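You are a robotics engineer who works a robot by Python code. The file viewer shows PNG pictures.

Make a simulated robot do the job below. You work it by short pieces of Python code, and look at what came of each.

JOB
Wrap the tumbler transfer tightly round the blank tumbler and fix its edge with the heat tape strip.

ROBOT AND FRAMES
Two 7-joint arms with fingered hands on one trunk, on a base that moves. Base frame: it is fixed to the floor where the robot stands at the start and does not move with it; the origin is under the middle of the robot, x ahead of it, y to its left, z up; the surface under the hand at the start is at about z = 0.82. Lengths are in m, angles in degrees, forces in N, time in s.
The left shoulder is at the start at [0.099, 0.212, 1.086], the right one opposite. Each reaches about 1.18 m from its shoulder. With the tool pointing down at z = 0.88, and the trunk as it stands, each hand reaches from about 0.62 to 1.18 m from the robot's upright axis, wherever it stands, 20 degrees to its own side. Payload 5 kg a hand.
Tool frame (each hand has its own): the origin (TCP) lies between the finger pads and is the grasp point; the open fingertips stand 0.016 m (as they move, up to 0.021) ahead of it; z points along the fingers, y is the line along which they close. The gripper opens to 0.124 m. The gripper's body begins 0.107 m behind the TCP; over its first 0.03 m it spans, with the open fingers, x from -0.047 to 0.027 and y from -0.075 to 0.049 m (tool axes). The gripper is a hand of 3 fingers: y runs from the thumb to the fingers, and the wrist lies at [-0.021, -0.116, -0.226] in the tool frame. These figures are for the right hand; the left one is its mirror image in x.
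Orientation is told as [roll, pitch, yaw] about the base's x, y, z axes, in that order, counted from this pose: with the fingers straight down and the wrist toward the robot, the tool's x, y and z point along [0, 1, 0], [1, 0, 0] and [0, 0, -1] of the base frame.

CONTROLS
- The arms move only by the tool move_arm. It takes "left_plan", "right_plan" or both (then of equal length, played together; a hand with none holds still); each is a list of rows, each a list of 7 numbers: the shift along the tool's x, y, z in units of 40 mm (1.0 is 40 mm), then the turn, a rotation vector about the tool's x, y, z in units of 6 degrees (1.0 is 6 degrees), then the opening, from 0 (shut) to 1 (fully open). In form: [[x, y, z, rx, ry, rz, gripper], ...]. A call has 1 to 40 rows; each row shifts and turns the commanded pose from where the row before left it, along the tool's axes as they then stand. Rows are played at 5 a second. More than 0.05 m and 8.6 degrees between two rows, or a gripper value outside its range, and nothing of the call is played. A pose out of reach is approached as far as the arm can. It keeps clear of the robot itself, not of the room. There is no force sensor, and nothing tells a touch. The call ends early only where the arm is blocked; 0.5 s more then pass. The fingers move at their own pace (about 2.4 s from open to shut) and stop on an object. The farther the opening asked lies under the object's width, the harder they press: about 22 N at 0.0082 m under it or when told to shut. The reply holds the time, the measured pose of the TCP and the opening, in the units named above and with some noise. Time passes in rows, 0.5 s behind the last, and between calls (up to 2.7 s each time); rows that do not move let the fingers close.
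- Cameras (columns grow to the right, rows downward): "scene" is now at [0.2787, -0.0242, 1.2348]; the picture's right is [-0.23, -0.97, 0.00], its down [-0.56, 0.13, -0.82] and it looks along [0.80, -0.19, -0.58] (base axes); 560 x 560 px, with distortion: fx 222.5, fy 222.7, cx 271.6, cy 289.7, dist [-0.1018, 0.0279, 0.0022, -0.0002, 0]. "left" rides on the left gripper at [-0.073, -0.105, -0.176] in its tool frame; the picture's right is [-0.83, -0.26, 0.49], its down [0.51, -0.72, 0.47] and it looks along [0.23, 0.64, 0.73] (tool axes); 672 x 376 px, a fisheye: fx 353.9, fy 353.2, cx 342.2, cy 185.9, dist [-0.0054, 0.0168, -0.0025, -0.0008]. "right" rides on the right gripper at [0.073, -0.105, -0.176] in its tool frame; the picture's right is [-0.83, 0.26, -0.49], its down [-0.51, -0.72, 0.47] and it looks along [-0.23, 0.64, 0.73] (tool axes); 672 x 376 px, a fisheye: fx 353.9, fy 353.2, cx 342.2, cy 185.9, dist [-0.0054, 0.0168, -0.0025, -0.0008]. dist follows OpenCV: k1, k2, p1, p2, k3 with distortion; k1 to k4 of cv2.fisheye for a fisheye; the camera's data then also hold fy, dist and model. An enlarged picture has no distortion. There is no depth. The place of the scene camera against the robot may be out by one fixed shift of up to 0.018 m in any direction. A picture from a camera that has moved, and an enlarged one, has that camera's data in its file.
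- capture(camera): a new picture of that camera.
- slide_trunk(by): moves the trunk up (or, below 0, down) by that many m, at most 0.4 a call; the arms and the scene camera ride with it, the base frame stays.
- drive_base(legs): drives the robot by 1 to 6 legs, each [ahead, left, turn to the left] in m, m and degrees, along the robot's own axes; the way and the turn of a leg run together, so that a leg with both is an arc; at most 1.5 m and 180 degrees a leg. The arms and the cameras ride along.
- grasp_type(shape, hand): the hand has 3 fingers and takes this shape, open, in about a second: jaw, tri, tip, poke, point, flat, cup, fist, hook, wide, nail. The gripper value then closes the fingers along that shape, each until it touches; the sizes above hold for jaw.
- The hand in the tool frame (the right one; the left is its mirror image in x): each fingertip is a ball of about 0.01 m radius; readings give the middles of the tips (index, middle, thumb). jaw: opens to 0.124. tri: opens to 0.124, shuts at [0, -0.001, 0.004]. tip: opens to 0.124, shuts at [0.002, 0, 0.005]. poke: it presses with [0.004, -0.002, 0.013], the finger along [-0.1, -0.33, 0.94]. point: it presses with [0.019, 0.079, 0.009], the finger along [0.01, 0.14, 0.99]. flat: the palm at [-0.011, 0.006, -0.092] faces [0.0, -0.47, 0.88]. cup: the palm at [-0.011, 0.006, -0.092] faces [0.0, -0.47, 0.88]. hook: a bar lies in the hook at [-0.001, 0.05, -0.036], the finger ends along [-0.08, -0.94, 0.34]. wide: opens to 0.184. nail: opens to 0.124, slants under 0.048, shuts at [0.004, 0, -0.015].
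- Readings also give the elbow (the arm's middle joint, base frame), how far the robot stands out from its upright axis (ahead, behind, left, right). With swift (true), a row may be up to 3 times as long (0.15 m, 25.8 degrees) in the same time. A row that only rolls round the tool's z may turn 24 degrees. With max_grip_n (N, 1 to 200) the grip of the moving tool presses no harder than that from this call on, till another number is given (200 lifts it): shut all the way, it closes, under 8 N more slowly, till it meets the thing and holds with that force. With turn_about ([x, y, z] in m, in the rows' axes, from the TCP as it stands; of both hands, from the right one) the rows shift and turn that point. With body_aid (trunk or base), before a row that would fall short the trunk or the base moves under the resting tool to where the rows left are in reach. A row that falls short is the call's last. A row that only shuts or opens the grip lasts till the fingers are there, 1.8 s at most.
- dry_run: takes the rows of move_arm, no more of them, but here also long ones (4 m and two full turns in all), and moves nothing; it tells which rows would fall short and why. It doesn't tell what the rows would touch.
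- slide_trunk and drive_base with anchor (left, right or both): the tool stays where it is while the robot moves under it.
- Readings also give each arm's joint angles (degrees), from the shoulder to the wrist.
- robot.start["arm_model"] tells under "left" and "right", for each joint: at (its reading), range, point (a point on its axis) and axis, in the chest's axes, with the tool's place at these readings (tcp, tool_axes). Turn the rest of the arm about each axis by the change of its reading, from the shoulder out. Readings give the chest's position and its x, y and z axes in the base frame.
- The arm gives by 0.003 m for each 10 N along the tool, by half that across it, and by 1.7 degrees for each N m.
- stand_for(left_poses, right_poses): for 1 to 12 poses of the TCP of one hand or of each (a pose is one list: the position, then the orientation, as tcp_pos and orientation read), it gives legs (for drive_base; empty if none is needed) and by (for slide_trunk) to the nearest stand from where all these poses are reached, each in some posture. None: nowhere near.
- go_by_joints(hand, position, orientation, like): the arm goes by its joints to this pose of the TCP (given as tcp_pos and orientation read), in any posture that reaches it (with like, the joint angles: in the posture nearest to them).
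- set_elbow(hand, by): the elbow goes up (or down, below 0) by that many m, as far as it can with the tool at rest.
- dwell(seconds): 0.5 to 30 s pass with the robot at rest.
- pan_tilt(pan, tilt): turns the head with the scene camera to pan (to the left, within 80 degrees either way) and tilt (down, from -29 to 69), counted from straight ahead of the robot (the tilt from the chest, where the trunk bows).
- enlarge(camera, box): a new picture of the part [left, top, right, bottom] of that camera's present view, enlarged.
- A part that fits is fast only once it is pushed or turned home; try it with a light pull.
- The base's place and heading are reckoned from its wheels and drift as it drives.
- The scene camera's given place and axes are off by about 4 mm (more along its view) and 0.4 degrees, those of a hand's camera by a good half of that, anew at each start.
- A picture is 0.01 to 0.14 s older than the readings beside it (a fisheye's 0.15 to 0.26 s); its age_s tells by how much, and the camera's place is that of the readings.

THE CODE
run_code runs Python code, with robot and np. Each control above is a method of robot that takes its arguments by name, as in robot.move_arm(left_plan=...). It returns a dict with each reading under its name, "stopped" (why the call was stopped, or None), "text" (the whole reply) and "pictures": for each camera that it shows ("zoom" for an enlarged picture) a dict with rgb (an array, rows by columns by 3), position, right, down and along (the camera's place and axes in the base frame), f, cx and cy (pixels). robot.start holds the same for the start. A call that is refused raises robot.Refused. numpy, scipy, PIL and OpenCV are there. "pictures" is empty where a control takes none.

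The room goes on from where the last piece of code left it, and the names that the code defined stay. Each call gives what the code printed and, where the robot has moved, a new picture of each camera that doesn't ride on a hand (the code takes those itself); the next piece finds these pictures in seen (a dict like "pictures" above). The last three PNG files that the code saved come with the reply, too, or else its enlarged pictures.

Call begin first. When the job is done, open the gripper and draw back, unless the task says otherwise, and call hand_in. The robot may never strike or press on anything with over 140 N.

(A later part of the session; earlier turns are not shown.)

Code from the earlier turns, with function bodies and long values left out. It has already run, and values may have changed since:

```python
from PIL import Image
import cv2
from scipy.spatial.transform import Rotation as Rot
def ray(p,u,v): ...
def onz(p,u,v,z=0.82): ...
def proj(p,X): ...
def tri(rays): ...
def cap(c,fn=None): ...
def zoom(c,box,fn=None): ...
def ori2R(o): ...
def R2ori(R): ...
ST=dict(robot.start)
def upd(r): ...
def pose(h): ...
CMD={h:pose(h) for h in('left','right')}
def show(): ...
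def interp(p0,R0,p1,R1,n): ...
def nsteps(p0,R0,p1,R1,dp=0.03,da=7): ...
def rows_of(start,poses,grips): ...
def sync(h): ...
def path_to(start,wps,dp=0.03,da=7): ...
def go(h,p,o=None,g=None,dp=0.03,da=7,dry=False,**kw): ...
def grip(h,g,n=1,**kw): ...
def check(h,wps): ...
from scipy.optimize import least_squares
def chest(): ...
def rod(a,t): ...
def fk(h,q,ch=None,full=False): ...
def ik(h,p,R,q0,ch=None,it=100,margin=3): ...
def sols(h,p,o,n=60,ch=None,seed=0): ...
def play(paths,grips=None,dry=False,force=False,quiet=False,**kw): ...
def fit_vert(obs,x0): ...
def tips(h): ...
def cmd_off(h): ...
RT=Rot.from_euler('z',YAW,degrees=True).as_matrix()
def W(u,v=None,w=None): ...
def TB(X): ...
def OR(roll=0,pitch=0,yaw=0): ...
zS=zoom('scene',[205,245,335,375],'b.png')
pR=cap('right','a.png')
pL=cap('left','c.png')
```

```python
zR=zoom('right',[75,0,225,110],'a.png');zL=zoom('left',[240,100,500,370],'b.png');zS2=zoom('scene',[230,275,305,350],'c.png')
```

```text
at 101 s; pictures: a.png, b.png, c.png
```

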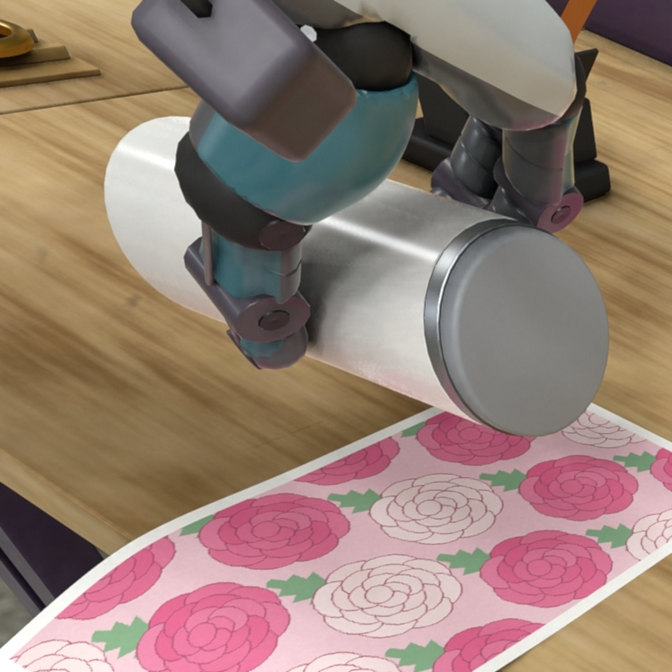

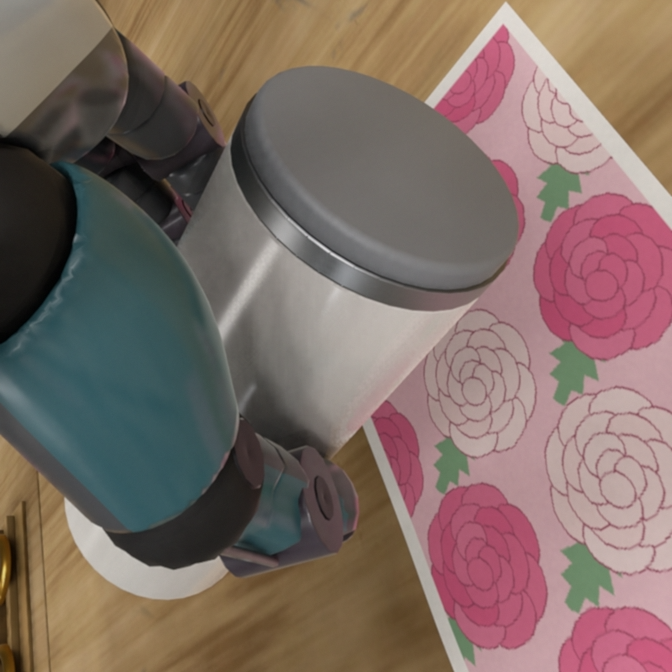

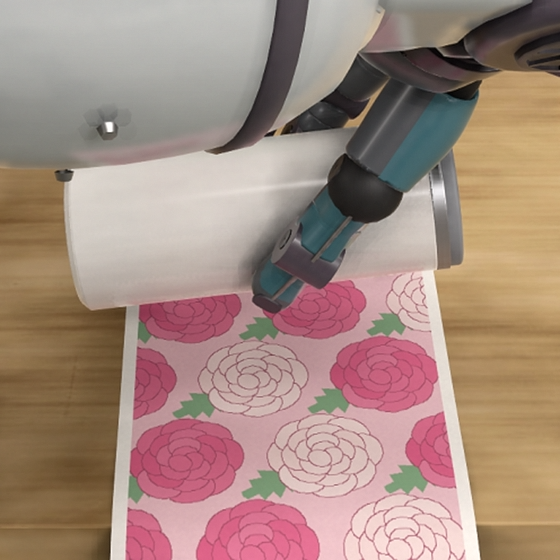

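```python
def rayT(p,u,v):
    o,d=ray(p,u,v);return TB(o),d@RT
def fitcyl(sil,rings,x0,R=None,offs=None):
    # x: u0,w0,du,dw,r, ring v's
    def f(x):
        c=np.array([x[0],0,x[1]]);a=np.array([x[2],1,x[3]]);a/=np.linalg.norm(a);r=R or x[4];out=[]
        for p,u,v in sil:
            o,d=rayT(p,u,v);o=o+p.get('off',0);n=np.cross(d,a);n/=np.linalg.norm(n);out.append(abs((c-o)@n)-r)
        for k,ring in enumerate(rings):
            cc=c+a*x[5+k]
            e1=np.cross(a,[0,0,1.]);e1/=np.linalg.norm(e1);e2=np.cross(a,e1);th=np.linspace(0,2*np.pi,1440)
            P=cc+r*(np.outer(np.cos(th),e1)+np.outer(np.sin(th),e2))
            for p,u,v in ring:
                o,d=rayT(p,u,v);o=o+p.get('off',0);D=P-o;dist=np.linalg.norm(D-np.outer(D@d,d),axis=1);out.append(dist.min())
        return np.array(out+[1e-3*(x[4]-0.035)])
    r=least_squares(f,x0,diff_step=None,x_scale=0.01);return r.x,np.round(r.fun*1000,1)
sil=[(zR,385,179),(zR,490,212),(zR,190,306),(zR,310,357),(zR,455,412),(zL,228,148),(zL,180,245),(zL,475,303),(zL,335,455)]
band=[(zR,424,320),(zR,440,255),(zR,440,385),(zL,240,185),(zL,300,262),(zL,400,308),(zL,450,309)]
bot=[(zR,105,190),(zR,125,140),(zR,130,265),(zL,66,505),(zL,100,570),(zL,170,599)]
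x,res=fitcyl(sil,[band,bot],[0.087,0.11,0,0,0.034,-0.07,0.09]);print(x,res,np.degrees(np.arctan(x[2:4])))
zS2['off']=np.array([-0.003,-0.002,0])
x2,res=fitcyl(sil+[(zS2,95,310),(zS2,430,270),(zS2,280,135)],[band+[(zS2,431,200),(zS2,436,268)],bot+[(zS2,65,220),(zS2,78,295)]],x);print(x2,res,np.degrees(np.arctan(x2[2:4])))
print('paper L cam',TB(onz(zL,506,2)),TB(onz(pL,640,375)),TB(onz(pL,600,308)),TB(onz(zL,365,425)),TB(onz(zL,450,671)))
print('paper S cam',TB(onz(zS2,127,307)),TB(onz(zS2,111,524)),TB(onz(zS2,433,272)),TB(onz(zS2,469,524)))
print(TB(pose('left')[0]),ST['left_fingertips'])
```

```text
[ 0.0912  0.0993  0.027  -0.1716  0.034  -0.0703  0.1242] [ 0.6 -0.5  0.   1.  -0.1 -0.9  0.  -2.  -0.2  1.5  1.4  2.2  0.6  0.8
  1.3  1.5  0.2  0.3  1.2  1.6  1.8  0.1 -0. ] [ 1.5475 -9.7377]
[ 0.0906  0.1002 -0.018  -0.1378  0.0339 -0.0651  0.1069] [-0.  -0.5 -0.1  1.2  0.4 -0.9 -0.3 -0.8 -0.4 -1.1 -1.3  2.3  1.9  1.7
  2.5  1.5  1.3  1.5  1.3  0.6  0.8  0.9  0.5  2.   0.6  2.1  1.3  2.1
  2.3 -0. ] [-1.0317 -7.848 ]
paper L cam [ 0.2046 -0.0753  0.    ] [-0.0479 -0.09    0.    ] [-0.0002 -0.0853  0.    ] [0.1065 0.0766 0.    ] [0.0146 0.0771 0.    ]
paper S cam [0.1431 0.0856 0.    ] [-0.0003  0.0799  0.    ] [ 0.1702 -0.0736  0.    ] [-0.0007 -0.0788  0.    ]
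[0.0874 0.0041 0.1019] [[-0.0078, 0.037, 0.0053], [0.0159, 0.0392, 0.0049], [-0.0003, -0.0446, 0.0039]]
at 101 s; pictures: none, as the robot has not moved
```

```python
def fitcyl(sil,rings,x0,R=None):
    th=np.linspace(0,2*np.pi,720,endpoint=False)
    RS=[(rayT(p,u,v),p.get('off',0)) for p,u,v in sil];RR=[[(rayT(p,u,v),p.get('off',0)) for p,u,v in ring] for ring in rings]
    def f(x):
        c=np.array([x[0],0,x[1]]);a=np.array([x[2],1,x[3]]);a/=np.linalg.norm(a);r=R or x[4];out=[]
        for (o,d),off in RS:
            n=np.cross(d,a);n/=np.linalg.norm(n);out.append(abs((c-o-off)@n)-r)
        e1=np.cross(a,[0,0,1.]);e1/=np.linalg.norm(e1);e2=np.cross(a,e1)
        N=np.outer(np.cos(th),e1)+np.outer(np.sin(th),e2);Tn=np.cross(a,N)
        for k,ring in enumerate(RR):
            P=c+a*x[5+k]+r*N
            for (o,d),off in ring:
                D=P-o-off;E=D-np.outer(D@d,d);i=np.linalg.norm(E,axis=1).argmin()
                n=np.cross(d,Tn[i]);n/=np.linalg.norm(n);out.append(D[i]@n)
        return np.array(out+[1e-3*(x[4]-0.035)])
    r=least_squares(f,x0,x_scale=0.01);return r.x,np.round(r.fun*1000,1)
x,res=fitcyl(sil,[band,bot],[0.087,0.11,0,-0.05,0.034,-0.065,0.095]);print(x,res,np.degrees(np.arctan(x[2:4])))
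x2,res=fitcyl(sil+[(zS2,95,310),(zS2,430,270),(zS2,280,135)],[band+[(zS2,431,200),(zS2,436,268)],bot+[(zS2,65,220),(zS2,78,295)]],x);print(x2,res,np.degrees(np.arctan(x2[2:4])))
for cam in (zL,zR):
    f=lambda L:[q for q in L if q[0] is cam]
    x3,res=fitcyl(f(sil),[f(band),f(bot)],x2,R=0.034);print(x3,res,np.degrees(np.arctan(x3[2:4])))
```

```text
[ 0.0913  0.0993  0.0258 -0.1704  0.034  -0.07    0.1237] [ 0.6 -0.5  0.   1.  -0.1 -0.9  0.  -1.9 -0.2  1.5  1.4  2.2 -0.6 -0.8
 -1.4 -1.5 -0.1  0.3  1.2  1.5 -1.8 -0.1 -0. ] [ 1.4801 -9.6682]
[ 0.0906  0.1002 -0.018  -0.1379  0.0339 -0.0651  0.1069] [-0.  -0.5 -0.1  1.2  0.4 -0.9 -0.3 -0.7 -0.4 -1.1 -1.3  2.3  1.9  1.7
  2.5 -1.5 -1.3 -1.5 -1.3 -0.6 -0.8  0.9  0.5  2.   0.6 -2.1 -1.3 -2.1
  2.3 -0. ] [-1.0299 -7.8495]
[ 0.0913  0.1    -0.0603 -0.0896  0.035  -0.0611  0.0912] [-0.  -0.   0.2 -0.1 -0.1  0.4 -0.1 -0.3  0.2 -0.2  0.2  0. ] [-3.4489 -5.1211]
[ 0.0894  0.1004 -0.0217 -0.1331  0.035  -0.0625  0.106 ] [ 0.3 -0.  -0.7  0.5 -0.4 -0.3 -0.1  0.4 -0.3 -0.3  0.8  0. ] [-1.2438 -7.5833]
at 101 s; pictures: none, as the robot has not moved
```

```python
go('left',W(0.085,-0.010,0.046),OR(36.5,0,2.5),dp=0.012,da=2)
upd(robot.dwell(seconds=0.5))
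zS2=zoom('scene',[232,290,307,365],'c.png');zR=zoom('right',[70,20,240,150],'a.png');zL=zoom('left',[240,100,500,370],'b.png')
print(TB(pose('left')[0]))
```

```text
left at [ 0.6344 -0.3418  0.8668] [36.3 -0.1 -7. ] err mm [-1.3 -2.5  0.8] deg [-0.2 -0.1  0.2] gap 0.0583 elbow [0.4122, -0.0256, 1.1783] q [113.3, 11.1, -104.2, 82.5, 42.2, -96.9, 66.5]
[ 0.084  -0.0127  0.047 ]
at 103 s; pictures: scene, c.png, a.png, b.png
```

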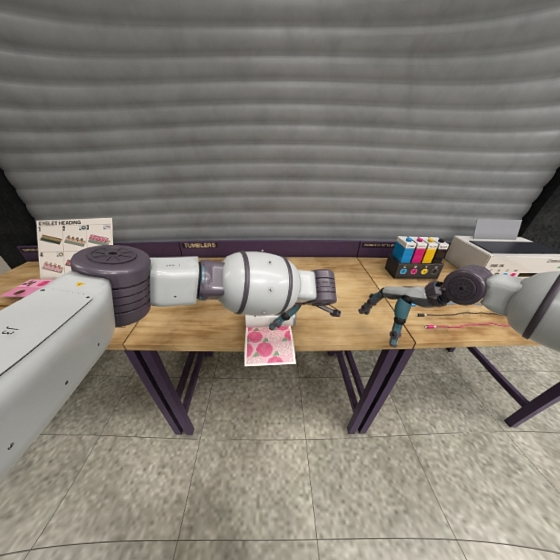

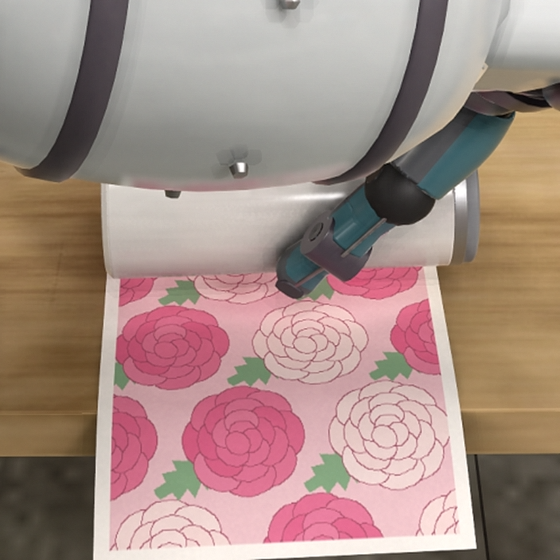

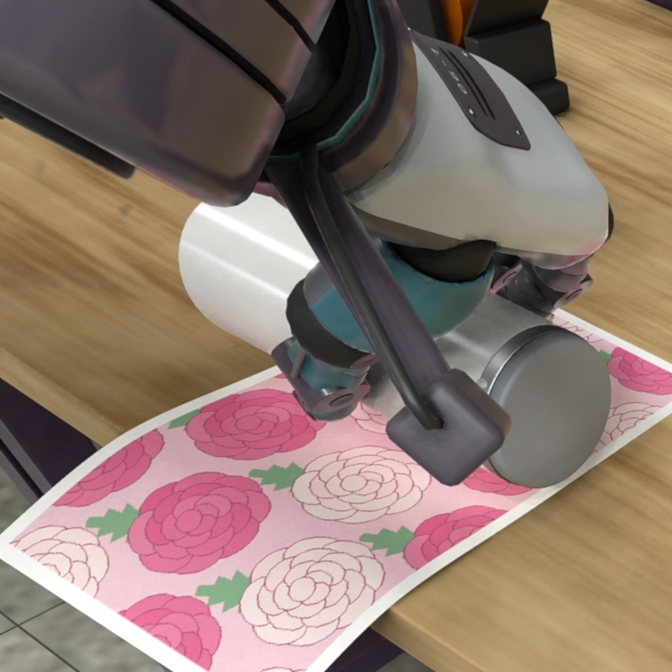

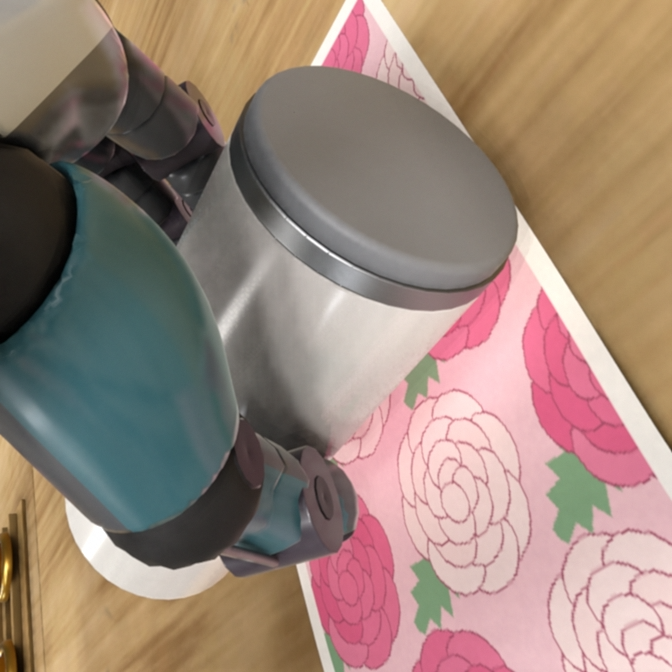

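```python
go('left',W(0.086,-0.006,0.041),None)
for w in (0.038,0.036,0.034):
    go('left',W(0.086,-0.006,w),None,quiet=True);upd(robot.dwell(seconds=0.5))
    print(w,TB(pose('left')[0]),ST['left_orientation'],ST['left_fingertips'])
zS2=zoom('scene',[232,290,307,365],'c.png');zR=zoom('right',[70,20,240,150],'a.png');zL=zoom('left',[240,100,500,370],'b.png')
```

```text
left at [ 0.6381 -0.3373  0.8612] [36.2 -0.1 -7. ] err mm [ 0.7 -1.8  0.2] deg [-0.3 -0.1  0.2] gap 0.0583 elbow [0.4111, -0.023, 1.1795] q [112.9, 11.5, -104.3, 82.4, 41.8, -96.4, 66.4]
0.038 [ 0.0862 -0.0069  0.0401] [36.2, -0.1, -7.0] [[-0.0078, 0.037, 0.0053], [0.0143, 0.0389, 0.0048], [-0.0003, -0.0446, 0.0039]]
0.036 [ 0.0865 -0.0079  0.0378] [36.2, -0.1, -7.0] [[-0.0078, 0.037, 0.0053], [0.0143, 0.0389, 0.0048], [-0.0003, -0.0446, 0.0039]]
0.034 [ 0.0853 -0.0072  0.033 ] [36.2, -0.1, -7.0] [[-0.0078, 0.037, 0.0053], [0.0143, 0.0389, 0.0048], [-0.0003, -0.0446, 0.0039]]
at 107 s; pictures: scene, c.png, a.png, b.png
```

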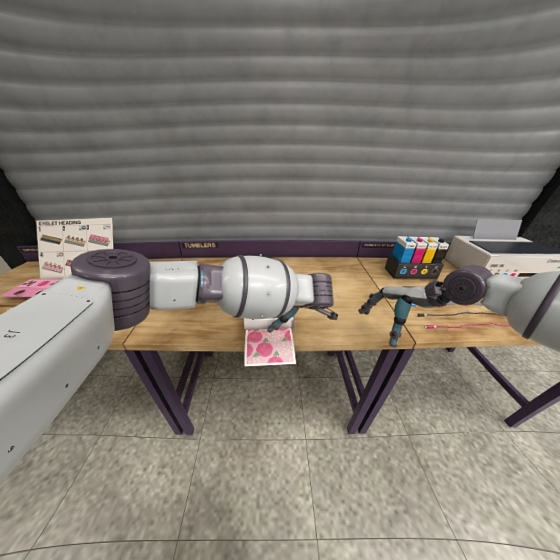

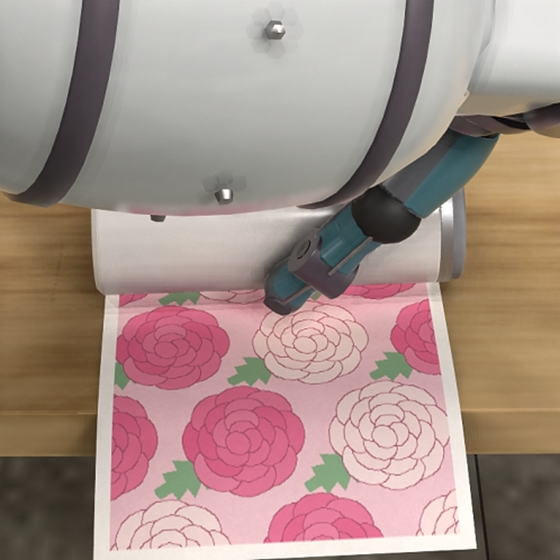

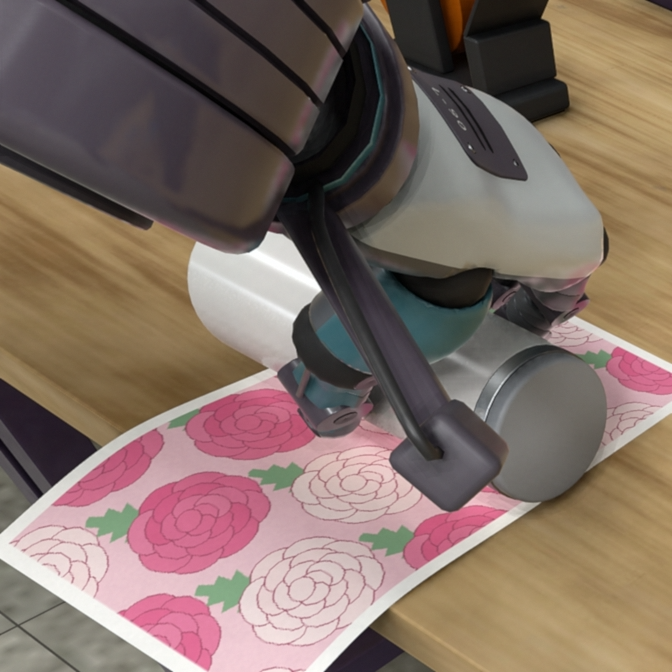

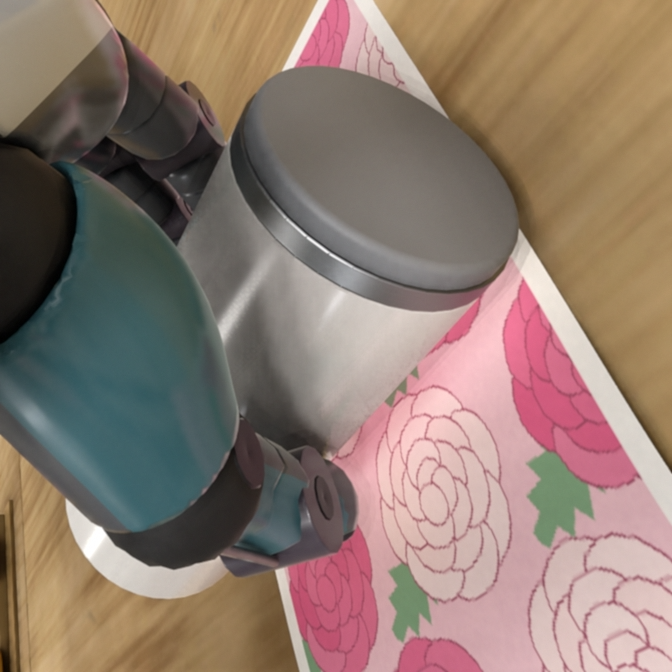

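```python
grip('left',0.60,n=3)
upd(robot.dwell(seconds=0.5));zoom('left',[240,100,500,370],'a.png')
grip('left',0.78,n=3)
upd(robot.dwell(seconds=2));zL=zoom('left',[240,100,500,370],'b.png');zS2=zoom('scene',[232,290,307,365],'c.png')
```

```text
left at [ 0.6365 -0.3365  0.8535] [36.2 -0.1 -7. ] err mm [-0.9 -1.  -0.5] deg [-0.3 -0.1  0.2] gap 0.0773 elbow [0.4131, -0.0211, 1.1735] q [112.5, 11.4, -104.5, 82.2, 41.4, -96.2, 66.6]
  left at [ 0.6365 -0.3365  0.8535] [36.2 -0.1 -7. ] err mm [-0.9 -1.  -0.5] deg [-0.3 -0.1  0.2] gap 0.0993 elbow [0.4104, -0.0219, 1.1764] q [112.5, 11.4, -104.5, 82.2, 41.4, -96.2, 66.6]
at 112 s; pictures: scene, a.png, b.png, c.png
```

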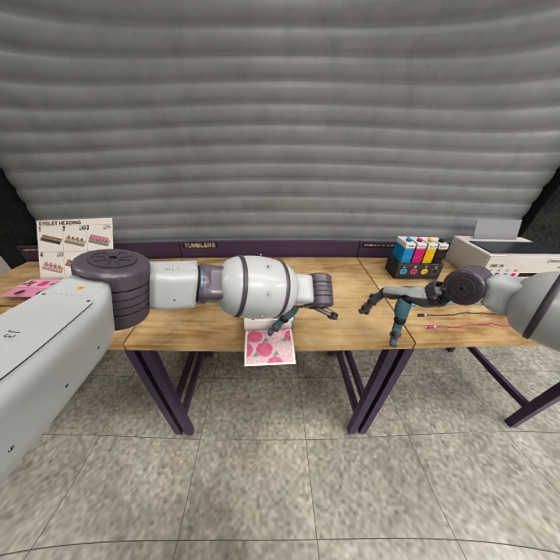

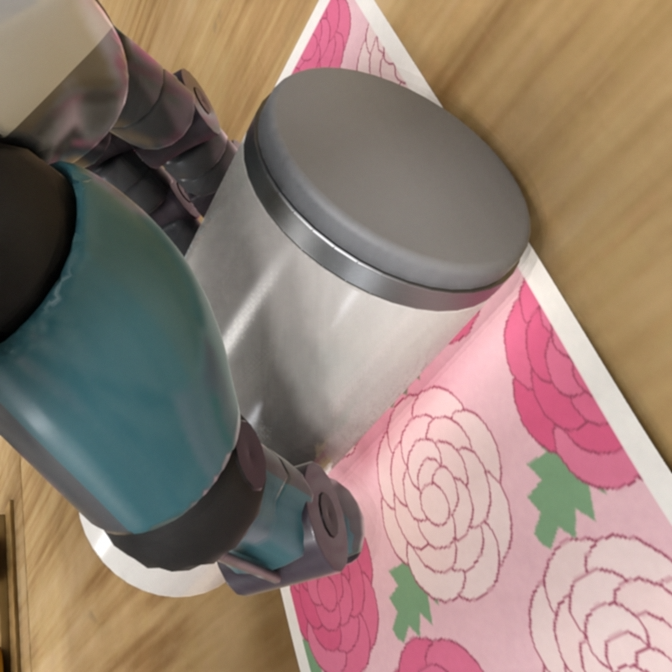

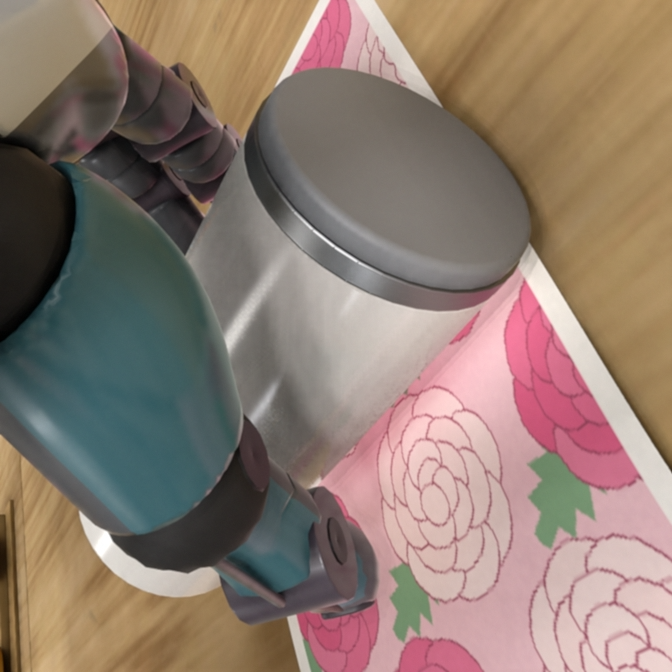

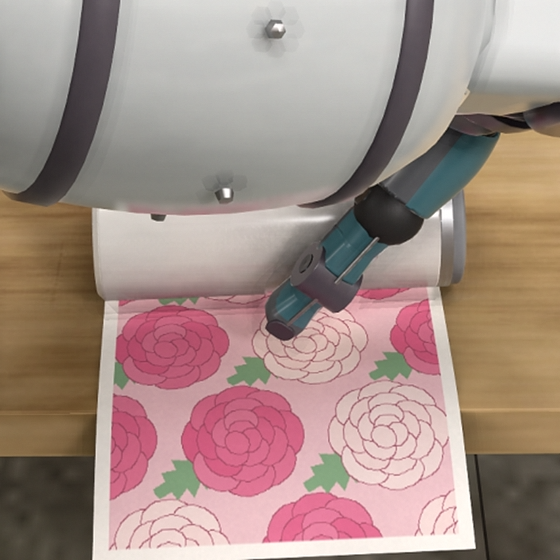

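```python
grip('left',1.0,n=2)
go('left',W(0.086,-0.03,0.11),None,dp=0.015)
go('left',W(0.09,0.17,0.13),OR(-30,0,-10))
upd(robot.dwell(seconds=1))
zS2=zoom('scene',[232,295,307,370],'c.png');pL=cap('left','a.png');pR=cap('right','b.png')
```

```text
left at [ 0.6365 -0.3365  0.8535] [36.2 -0.1 -7. ] err mm [-0.9 -1.  -0.5] deg [-0.3 -0.1  0.2] gap 0.1179 elbow [0.4104, -0.0219, 1.1764] q [112.5, 11.4, -104.5, 82.2, 41.4, -96.2, 66.6]
  left at [ 0.6356 -0.3611  0.9335] [36.2 -0.1 -7. ] err mm [ 2.2 -2.   3.5] deg [-0.3 -0.1  0.2] gap 0.1179 elbow [0.4145, -0.0402, 1.2163] q [117.5, 9.8, -101.7, 82.4, 45.7, -99.6, 63.9]
  left at [ 0.6722 -0.1638  0.9523] [-30.1   0.1 -19.8] err mm [ 1.2 -1.1  2.3] deg [-0.1  0.1 -0.1] gap 0.1179 elbow [0.291, 0.3091, 1.1445] q [101.2, 54.3, -77.5, 94.5, 84.8, -43.5, 37.7]
at 125 s; pictures: scene, c.png, a.png, b.png
```

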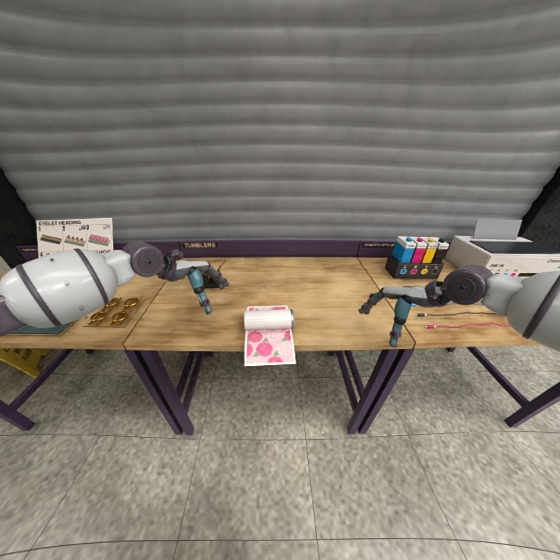

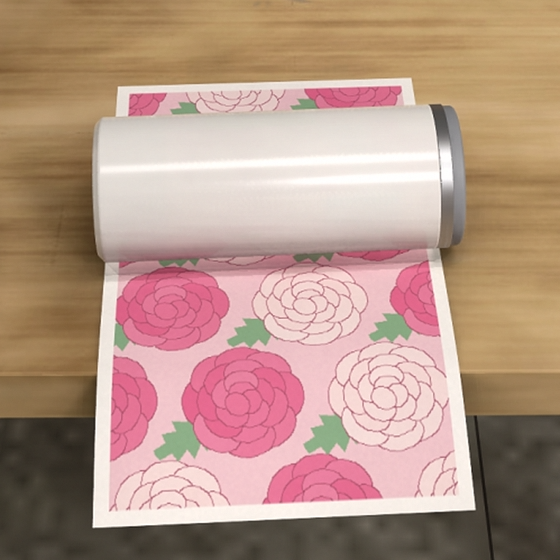

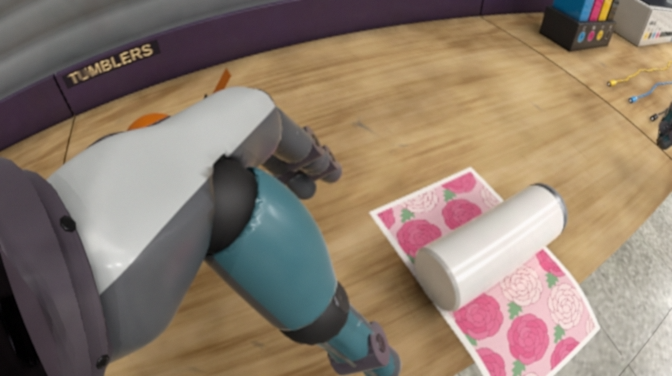

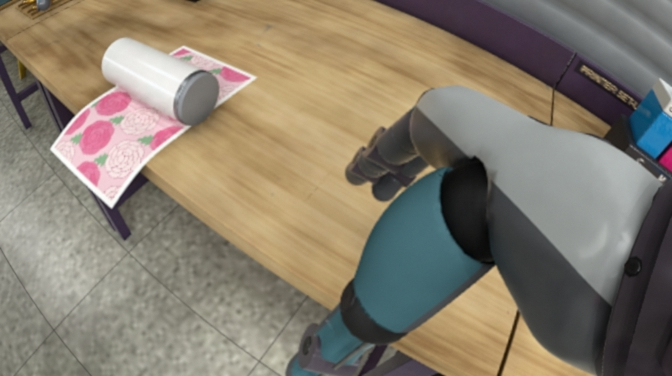

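```python
zL=zoom('left',[360,150,610,376],'a.png');zR=zoom('right',[90,20,265,140],'b.png')
sil=[(zS2,108,117),(zS2,430,104.5),(zS2,110,261.5),(zS2,438,247.5)]
band=[(zS2,440,180),(zS2,441,235),(zS2,434,120)];bot=[(zS2,92.5,160),(zS2,97,245)]
x,res=fitcyl(sil,[band,bot],[0.087,0.035,0,0,0.034,-0.075,0.085],R=0.034);print(x,res,np.degrees(np.arctan(x[2:4])))
Pc=TB([onz(zS2,*q) for q in [(118,86),(411,78),(104,275),(98.5,371),(442,262),(459,370)]]);print(Pc)
print('paper yaw',np.degrees(np.arctan2(Pc[1,0]-Pc[0,0],Pc[0,1]-Pc[1,1])),np.degrees(np.arctan2(*(Pc[0]-Pc[3])[[1,0]])),np.degrees(np.arctan2(*(Pc[1]-Pc[5])[[1,0]])))
print(ST['left_fingertips'])
```

```text
[ 0.087   0.0336  0.0193 -0.0696  0.035  -0.076   0.0834] [ 0.3 -0.3  0.4 -0.4 -0.1  0.3  0.2 -0.2  0.2  0. ] [ 1.1045 -3.9813]
[[ 0.2004  0.0882  0.    ]
 [ 0.207  -0.0721  0.    ]
 [ 0.0591  0.0826  0.    ]
 [ 0.0004  0.0795  0.    ]
 [ 0.0672 -0.0786  0.    ]
 [ 0.0006 -0.0811  0.    ]]
paper yaw 2.342600392034246 2.4814913733504365 2.5088763914861154
[[-0.009, 0.0706, 0.0042], [0.0155, 0.0712, 0.0051], [-0.0006, -0.0728, 0.0023]]
at 127 s; pictures: a.png, b.png
```

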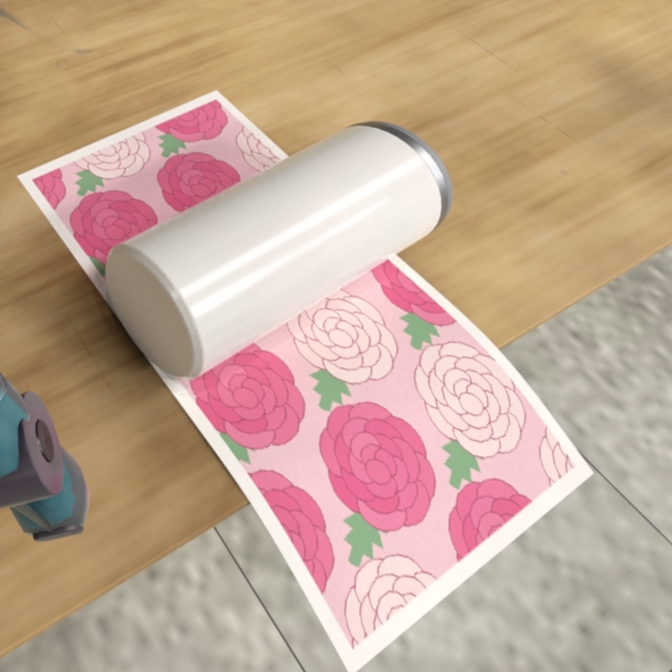

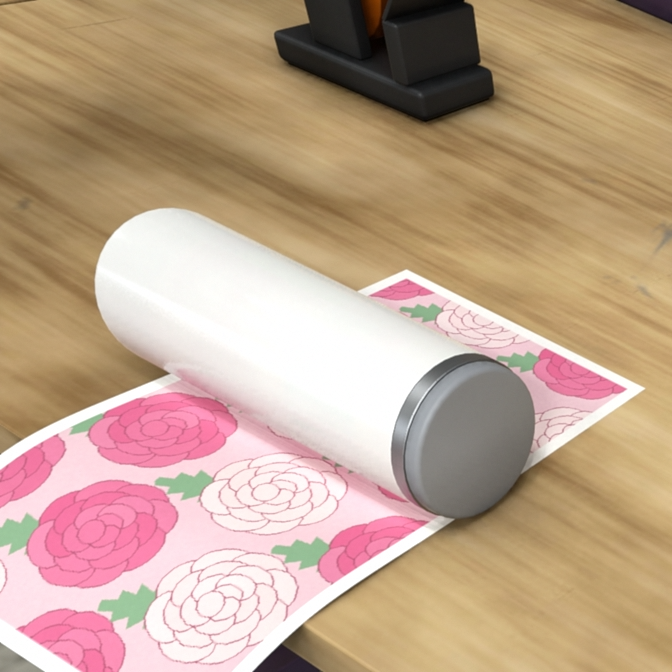

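```python
def fitlying(sil,R=None,w0=0.0005):
    RS=[rayT(p,u,v) for p,u,v in sil]
    def f(x):
        r=R or x[2];c=np.array([x[0],0,r+w0]);a=np.array([x[1],1,0]);a/=np.linalg.norm(a)
        return [abs((c-o)@np.cross(d,a))/np.linalg.norm(np.cross(d,a))-r for o,d in RS]+[1e-3*(x[2]-0.034)]
    o,d=RS[0];u0=np.mean([(o+d*(0.034-o[2])/d[2])[0] for o,d in RS])
    r=least_squares(f,[u0,0,0.034],x_scale=0.01);return dict(u=round(r.x[0],4),yaw=round(-np.degrees(np.arctan(r.x[1])),2),R=round(r.x[2],4),res=np.round(r.fun[:-1]*1000,1))
print(fitlying(sil))
print(fitlying([(zL,125,241),(zL,340,129),(zL,205,366),(zL,430,232)]));print(TB([onz(zL,*q) for q in [(17,177),(217,90),(175,393),(410,268)]]))
print(fitlying([(zR,200,216),(zR,450,353),(zR,140,356),(zR,405,494)]));print(TB([onz(zR,*q) for q in [(406,269),(644,388),(170,376),(440,527)]]))
```

```text
{'u': np.float64(0.0861), 'yaw': np.float64(3.29), 'R': np.float64(0.0339), 'res': array([-0.,  0., -0.,  0.])}
{'u': np.float64(0.087), 'yaw': np.float64(2.89), 'R': np.float64(0.0331), 'res': array([-0.6,  0.6, -0.6,  0.6])}
[[ 0.1996  0.0841  0.    ]
 [ 0.2062 -0.0742  0.    ]
 [ 0.0527  0.0765  0.    ]
 [ 0.0526 -0.0801  0.    ]]
{'u': np.float64(0.0809), 'yaw': np.float64(2.77), 'R': np.float64(0.0316), 'res': array([ 1.8, -1.8,  1.4, -1.5])}
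[[ 0.1945  0.0808  0.    ]
 [ 0.2015 -0.0763  0.    ]
 [ 0.0577  0.0743  0.    ]
 [ 0.0644 -0.0812  0.    ]]
at 127 s; pictures: none, as the robot has not moved
```

```python
go('right',W(0.0,-0.16,0.22),OR(0,0,70))
upd(robot.dwell(seconds=0.5))
def handshot(fn):
    sc=cap('scene');c=proj(sc,pose('right')[0]+pose('right')[1]@[0,-0.01,-0.05])[0]
    z=zoom('scene',[c[0]-50,c[1]-50,c[0]+50,c[1]+50]);im=z['rgb'].copy();p,R=pose('right')
    for y in np.arange(-0.12,0.121,0.02):
        q=proj(z,[p+R@[0.005,y,-0.16],p+R@[0.005,y,0.02]]);cv2.line(im,tuple(q[0].astype(int)),tuple(q[1].astype(int)),(255,255,0) if abs(y)>1e-6 else (255,0,0),1)
    for zz in np.arange(-0.16,0.021,0.02):
        q=proj(z,[p+R@[0.005,-0.12,zz],p+R@[0.005,0.12,zz]]);cv2.line(im,tuple(q[0].astype(int)),tuple(q[1].astype(int)),(255,255,0) if abs(zz)>1e-6 else (255,0,0),1)
    for t in proj(z,tips('right')): cv2.circle(im,tuple(t.astype(int)),3,(0,255,0),-1)
    Image.fromarray(im).save(fn);print(ST['right_fingertips'],ST['right_finger_gap']);return z
handshot('a.png')
grip('right',0.56,n=3);upd(robot.dwell(seconds=0.5));handshot('b.png')
grip('right',0.0,n=3);upd(robot.dwell(seconds=0.5));handshot('c.png');
```

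```text
right at [ 0.5268 -0.4718  1.0417] [-0.2  0.3 60.6] err mm [0.1 1.  1.7] deg [-0.4 -0.   0.3] gap 0.1219 elbow [0.1197, -0.8257, 1.2193] q [116.3, 52.1, -82.7, 100.1, 104.8, -62.2, -25.5]
[[0.0089, 0.0713, 0.0043], [-0.0155, 0.0725, 0.0047], [0.0009, -0.0719, 0.0025]] 0.1219
  right at [ 0.5267 -0.4719  1.0417] [ 0.   0.3 60.5] err mm [0.  0.9 1.7] deg [-0.3  0.1  0.2] gap 0.0681 elbow [0.1187, -0.8275, 1.2213] q [116.3, 52.1, -82.7, 100.1, 104.9, -62.2, -25.5]
[[0.0079, 0.0438, 0.0049], [-0.0161, 0.0441, 0.0044], [0.0005, -0.0442, 0.0033]] 0.0681
  right at [ 0.5267 -0.4719  1.0417] [ 0.   0.3 60.5] err mm [0.  0.9 1.7] deg [-0.3  0.1  0.2] gap 0.0003 elbow [0.1187, -0.8275, 1.2213] q [116.3, 52.1, -82.7, 100.1, 104.9, -62.2, -25.5]
[[0.0057, 0.0056, 0.0048], [-0.0154, 0.0017, 0.0026], [-0.0009, -0.0064, 0.0029]] 0.0003
at 142 s; pictures: scene, a.png, b.png, c.png
```

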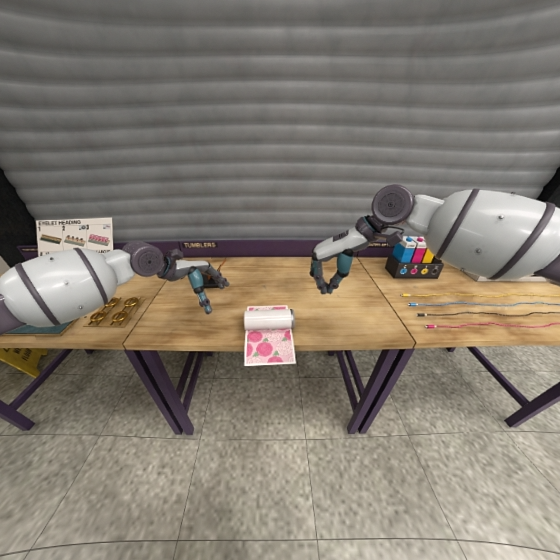

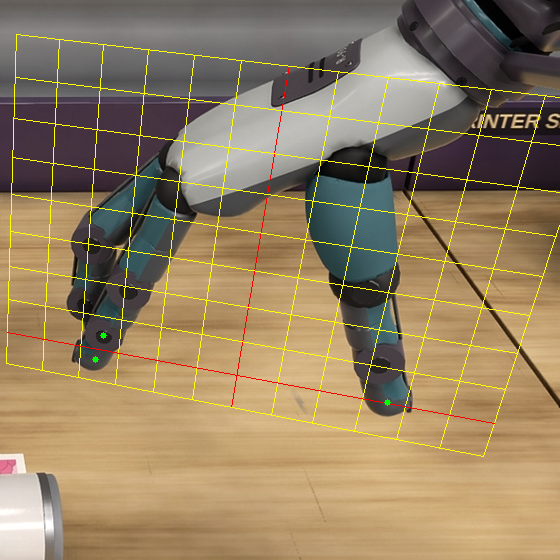

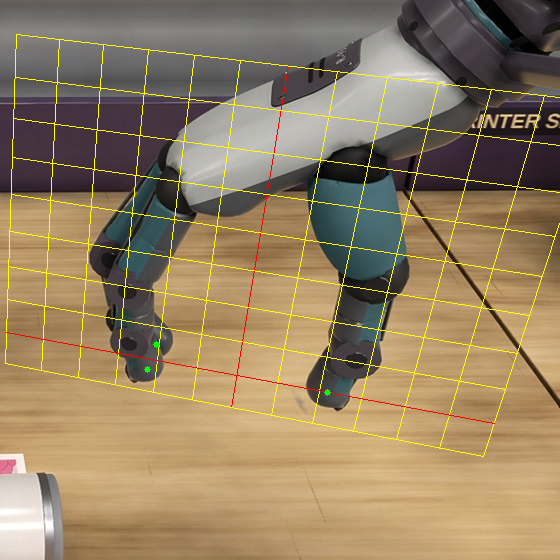

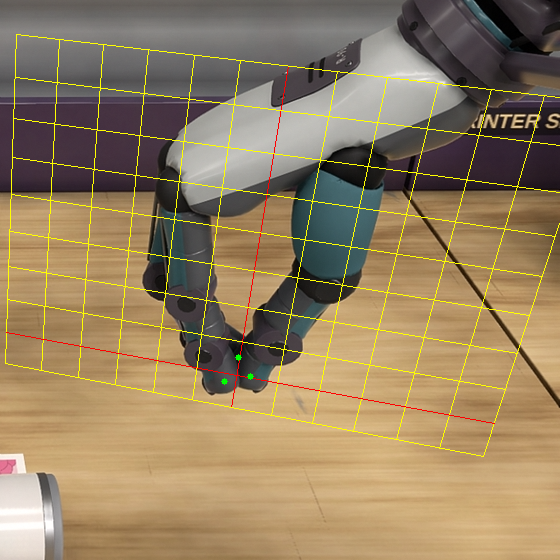

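```python
PY=2.7
RP=RT@Rot.from_euler('z',PY,degrees=True).as_matrix();OP=W(0.086,0.0,0)
def Pw(a,b=None,w=None):
    x=np.array(a if b is None else [a,b,w],float);return OP+x@RP.T
def PB(X): return (np.array(X)-OP)@RP
def PR(roll=0,pitch=0,yaw=0): return RP@ori2R([roll,pitch,yaw])
HG={1.0:dict(i=[(0.012,0.045,-0.085),(0.010,0.060,-0.03),(0.009,0.070,-0.008),(0.009,0.0713,0.0043)],m=[(-0.016,0.05,-0.09),(-0.016,0.075,-0.042),(-0.016,0.076,-0.012),(-0.0155,0.0725,0.0047)],t=[(0,-0.04,-0.11),(0,-0.054,-0.055),(0,-0.066,-0.02),(0,-0.072,0.002)]),
 0.56:dict(i=[(0.012,0.045,-0.085),(0.010,0.060,-0.03),(0.009,0.054,-0.006),(0.008,0.0438,0.0049)],m=[(-0.016,0.05,-0.09),(-0.016,0.068,-0.04),(-0.016,0.057,-0.01),(-0.016,0.0441,0.0044)],t=[(0,-0.04,-0.11),(0,-0.058,-0.055),(0,-0.055,-0.018),(0,-0.0442,0.0033)]),
 0.0:dict(i=[(0.012,0.045,-0.085),(0.010,0.034,-0.03),(0.008,0.018,-0.005),(0.006,0.008,0.005)],m=[(-0.016,0.05,-0.09),(-0.016,0.045,-0.035),(-0.016,0.02,-0.008),(-0.016,0.006,0.004)],t=[(0,-0.04,-0.11),(0,-0.04,-0.055),(0,-0.019,-0.016),(0,-0.008,0.003)])}
def hpts(h,g):
    a,b=(0.56,1.0) if g>0.56 else (0.0,0.56);t=(g-a)/(b-a)
    out={k:np.array(HG[a][k])*(1-t)+np.array(HG[b][k])*t for k in 'imt'}
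    if h=='left':
        for k in out: out[k]=out[k]*[-1,1,1]
    return out
def tipT(h,g):
    o=hpts(h,g);return np.array([o[k][3] for k in 'imt'])
def spheres(h,p,R,g):
    o=hpts(h,g);S=[];s=-1 if h=='left' else 1
    for k in 'imt':
        rr=[0.012,0.012,0.0115,0.01] if k!='t' else [0.021,0.016,0.013,0.01]
        for j in range(3):
            for t in np.linspace(0,1,5)[:-1]: S.append((k+str(j),o[k][j]*(1-t)+o[k][j+1]*t,rr[j]*(1-t)+rr[j+1]*t))
        S.append((k+'tip',o[k][3],0.01))
    for x in(0.008,-0.018):
        for y,z in[(0.03,-0.092),(0,-0.108),(-0.03,-0.125),(-0.055,-0.14)]: S.append(('palm',np.array([s*x,y,z]),0.02))
    S+=[('flange',np.array([-0.021*s,-0.075,-0.17]),0.04),('wrist',np.array([-0.021*s,-0.116,-0.226]),0.068),('cam',np.array([0.078*s,-0.11,-0.186]),0.03),('stalk',np.array([0.035*s,-0.095,-0.18]),0.015)]
    return [n for n,_,_ in S],np.array([p+R@c for _,c,_ in S]),np.array([r for _,_,r in S])
TUM=dict(a=0.0,w=0.0345,b0=-0.091,b1=0.081,R=0.034)
def clear(h,p,R,g,tum=None,k=3):
    t=tum or TUM;n,C,r=spheres(h,p,R,g);X=PB(C)
    dr=np.hypot(X[:,0]-t['a'],X[:,2]-t['w'])-t['R'];db=np.maximum(t['b0']-X[:,1],X[:,1]-t['b1'])
    d=np.where((dr>0)&(db>0),np.hypot(dr,db),np.maximum(dr,db))-r
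    Y=TB(C);dt=np.where(Y[:,0]>0,Y[:,2],np.hypot(Y[:,0],np.maximum(0,np.maximum(Y[:,2],-0.035-Y[:,2]))))-r
    f=lambda d:[(n[i],round(float(d[i])*1000,1)) for i in np.argsort(d)[:k]]
    return f(d),f(dt)
def hh(Lp,Lg,Rp,Rg):
    n1,C1,r1=spheres('left',*Lp,Lg);n2,C2,r2=spheres('right',*Rp,Rg)
    D=np.linalg.norm(C1[:,None]-C2[None],axis=2)-r1[:,None]-r2[None];i,j=np.unravel_index(D.argmin(),D.shape);return n1[i],n2[j],round(float(D[i,j])*1000)
def at_tip(h,X,R,g,which):
    T=tipT(h,g);t={'i':T[0],'m':T[1],'t':T[2],'f':(T[0]+T[1])/2}[which];return np.array(X)-R@t
for yaw in(-20,-30):
  for a in (0.045,0.05):
    R=PR(-55,0,yaw);p=at_tip('left',Pw(a,0.062,0.0105),R,1,'m')
    print(yaw,a,clear('left',p,R,1),PB(p+tipT('left',1)@R.T).round(3).tolist())
q,e=ik('left',p,R,ST['left_joint angles']);print(q,e,TB(fk('left',q,full=True)[2]))
grip('right',1.0,n=2)
```

```text
-20 0.045 ([('i1', -4.8), ('i1', -4.8), ('itip', -4.6)], [('mtip', 0.5), ('m2', 2.4), ('m2', 4.3)]) [[0.039, 0.05, 0.031], [0.045, 0.062, 0.01], [-0.093, 0.105, 0.025]]
-20 0.05 ([('i1', -0.0), ('i1', 0.1), ('i1', 0.1)], [('mtip', 0.5), ('m2', 2.4), ('m2', 4.3)]) [[0.044, 0.05, 0.031], [0.05, 0.062, 0.01], [-0.088, 0.105, 0.025]]
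-30 0.045 ([('itip', -6.7), ('i2', -6.2), ('i2', -5.7)], [('mtip', 0.5), ('m2', 2.4), ('m2', 4.3)]) [[0.037, 0.051, 0.031], [0.045, 0.062, 0.01], [-0.083, 0.128, 0.025]]
-30 0.05 ([('itip', -1.7), ('i2', -1.3), ('i2', -0.7)], [('mtip', 0.5), ('m2', 2.4), ('m2', 4.3)]) [[0.042, 0.051, 0.031], [0.05, 0.062, 0.01], [-0.078, 0.128, 0.025]]
[ 83.8015  42.6196 -66.6574  74.9601 126.1395 -47.5753  -6.996 ] 1.518936409446467e-06 [[-0.6623  0.1212  0.4085]
 [-0.662   0.205   0.4085]
 [-0.5744  0.3019  0.3489]
 [-0.3437  0.5035  0.2092]
 [-0.2068  0.4654  0.1767]
 [ 0.0538  0.3212  0.1377]
 [ 0.0666  0.2741  0.1125]]
  right at [ 0.5267 -0.4719  1.0416] [ 0.   0.3 60.5] err mm [0.  0.9 1.6] deg [-0.3  0.1  0.2] gap 0.1219 elbow [0.1187, -0.8275, 1.2213] q [116.3, 52.1, -82.7, 100.1, 104.9, -62.2, -25.5]
at 146 s; pictures: scene
```

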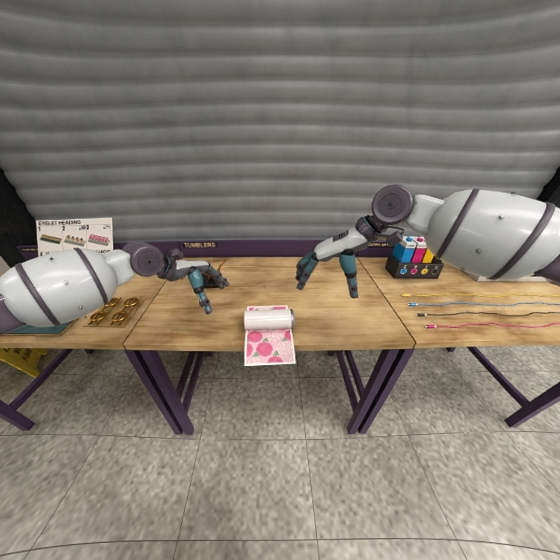

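```python
RL=PR(-52,0,-24)
pre=at_tip('left',Pw(0.062,0.085,0.04),RL,1,'m');ch=at_tip('left',Pw(0.053,0.062,0.018),RL,1,'m')
print(clear('left',ch,RL,1))
go('left',pre,RL,dp=0.02)
go('left',ch,RL,dp=0.008)
upd(robot.dwell(seconds=0.5));print(PB(tips('left')))
for w in (0.013,0.010,0.008):
    go('left',at_tip('left',Pw(0.053,0.062,w),RL,1,'m'),RL,quiet=True);upd(robot.dwell(seconds=0.5))
    print(w,PB(tips('left')).round(4).tolist(),ST['left_finger_gap'],ST['left_fingertips'])
zS2=zoom('scene',[222,285,307,370],'c.png');pL=cap('left','a.png')
```

```text
([('itip', 2.0), ('i2', 2.5), ('i2', 3.0)], [('mtip', 8.0), ('m2', 10.1), ('m2', 12.2)])
  left at [ 0.6464 -0.223   0.8775] [-52.2  -0.1 -31. ] err mm [ 1.2 -2.6  2.4] deg [-0.2  0.  -0. ] gap 0.1179 elbow [0.2903, 0.2635, 1.0486] q [85.3, 46.4, -66.8, 81.4, 118.8, -42.0, 3.6]
  left at [ 0.6347 -0.2443  0.8542] [-52.2   0.  -31. ] err mm [ 1.3 -2.1  1.1] deg [-0.2  0.1 -0. ] gap 0.1179 elbow [0.2924, 0.2577, 1.0371] q [83.9, 45.1, -67.4, 82.1, 116.9, -39.6, 4.4]
[[ 0.047   0.0476  0.0389]
 [ 0.0534  0.0604  0.019 ]
 [-0.0813  0.112   0.0335]]
0.013 [[0.046, 0.0471, 0.034], [0.0523, 0.0599, 0.0141], [-0.0823, 0.1115, 0.0286]] 0.1179 [[-0.009, 0.0706, 0.0042], [0.0155, 0.0712, 0.0051], [-0.0006, -0.0728, 0.0023]]
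0.01 [[0.0456, 0.0486, 0.0315], [0.0519, 0.0614, 0.0116], [-0.0827, 0.113, 0.0261]] 0.1179 [[-0.009, 0.0706, 0.0042], [0.0155, 0.0712, 0.0051], [-0.0006, -0.0728, 0.0023]]
0.008 [[0.0468, 0.0488, 0.0314], [0.0524, 0.0613, 0.0121], [-0.0816, 0.113, 0.0254]] 0.1178 [[-0.009, 0.0706, 0.0042], [0.0146, 0.0706, 0.0052], [-0.0006, -0.0728, 0.0023]]
at 157 s; pictures: scene, c.png, a.png
```

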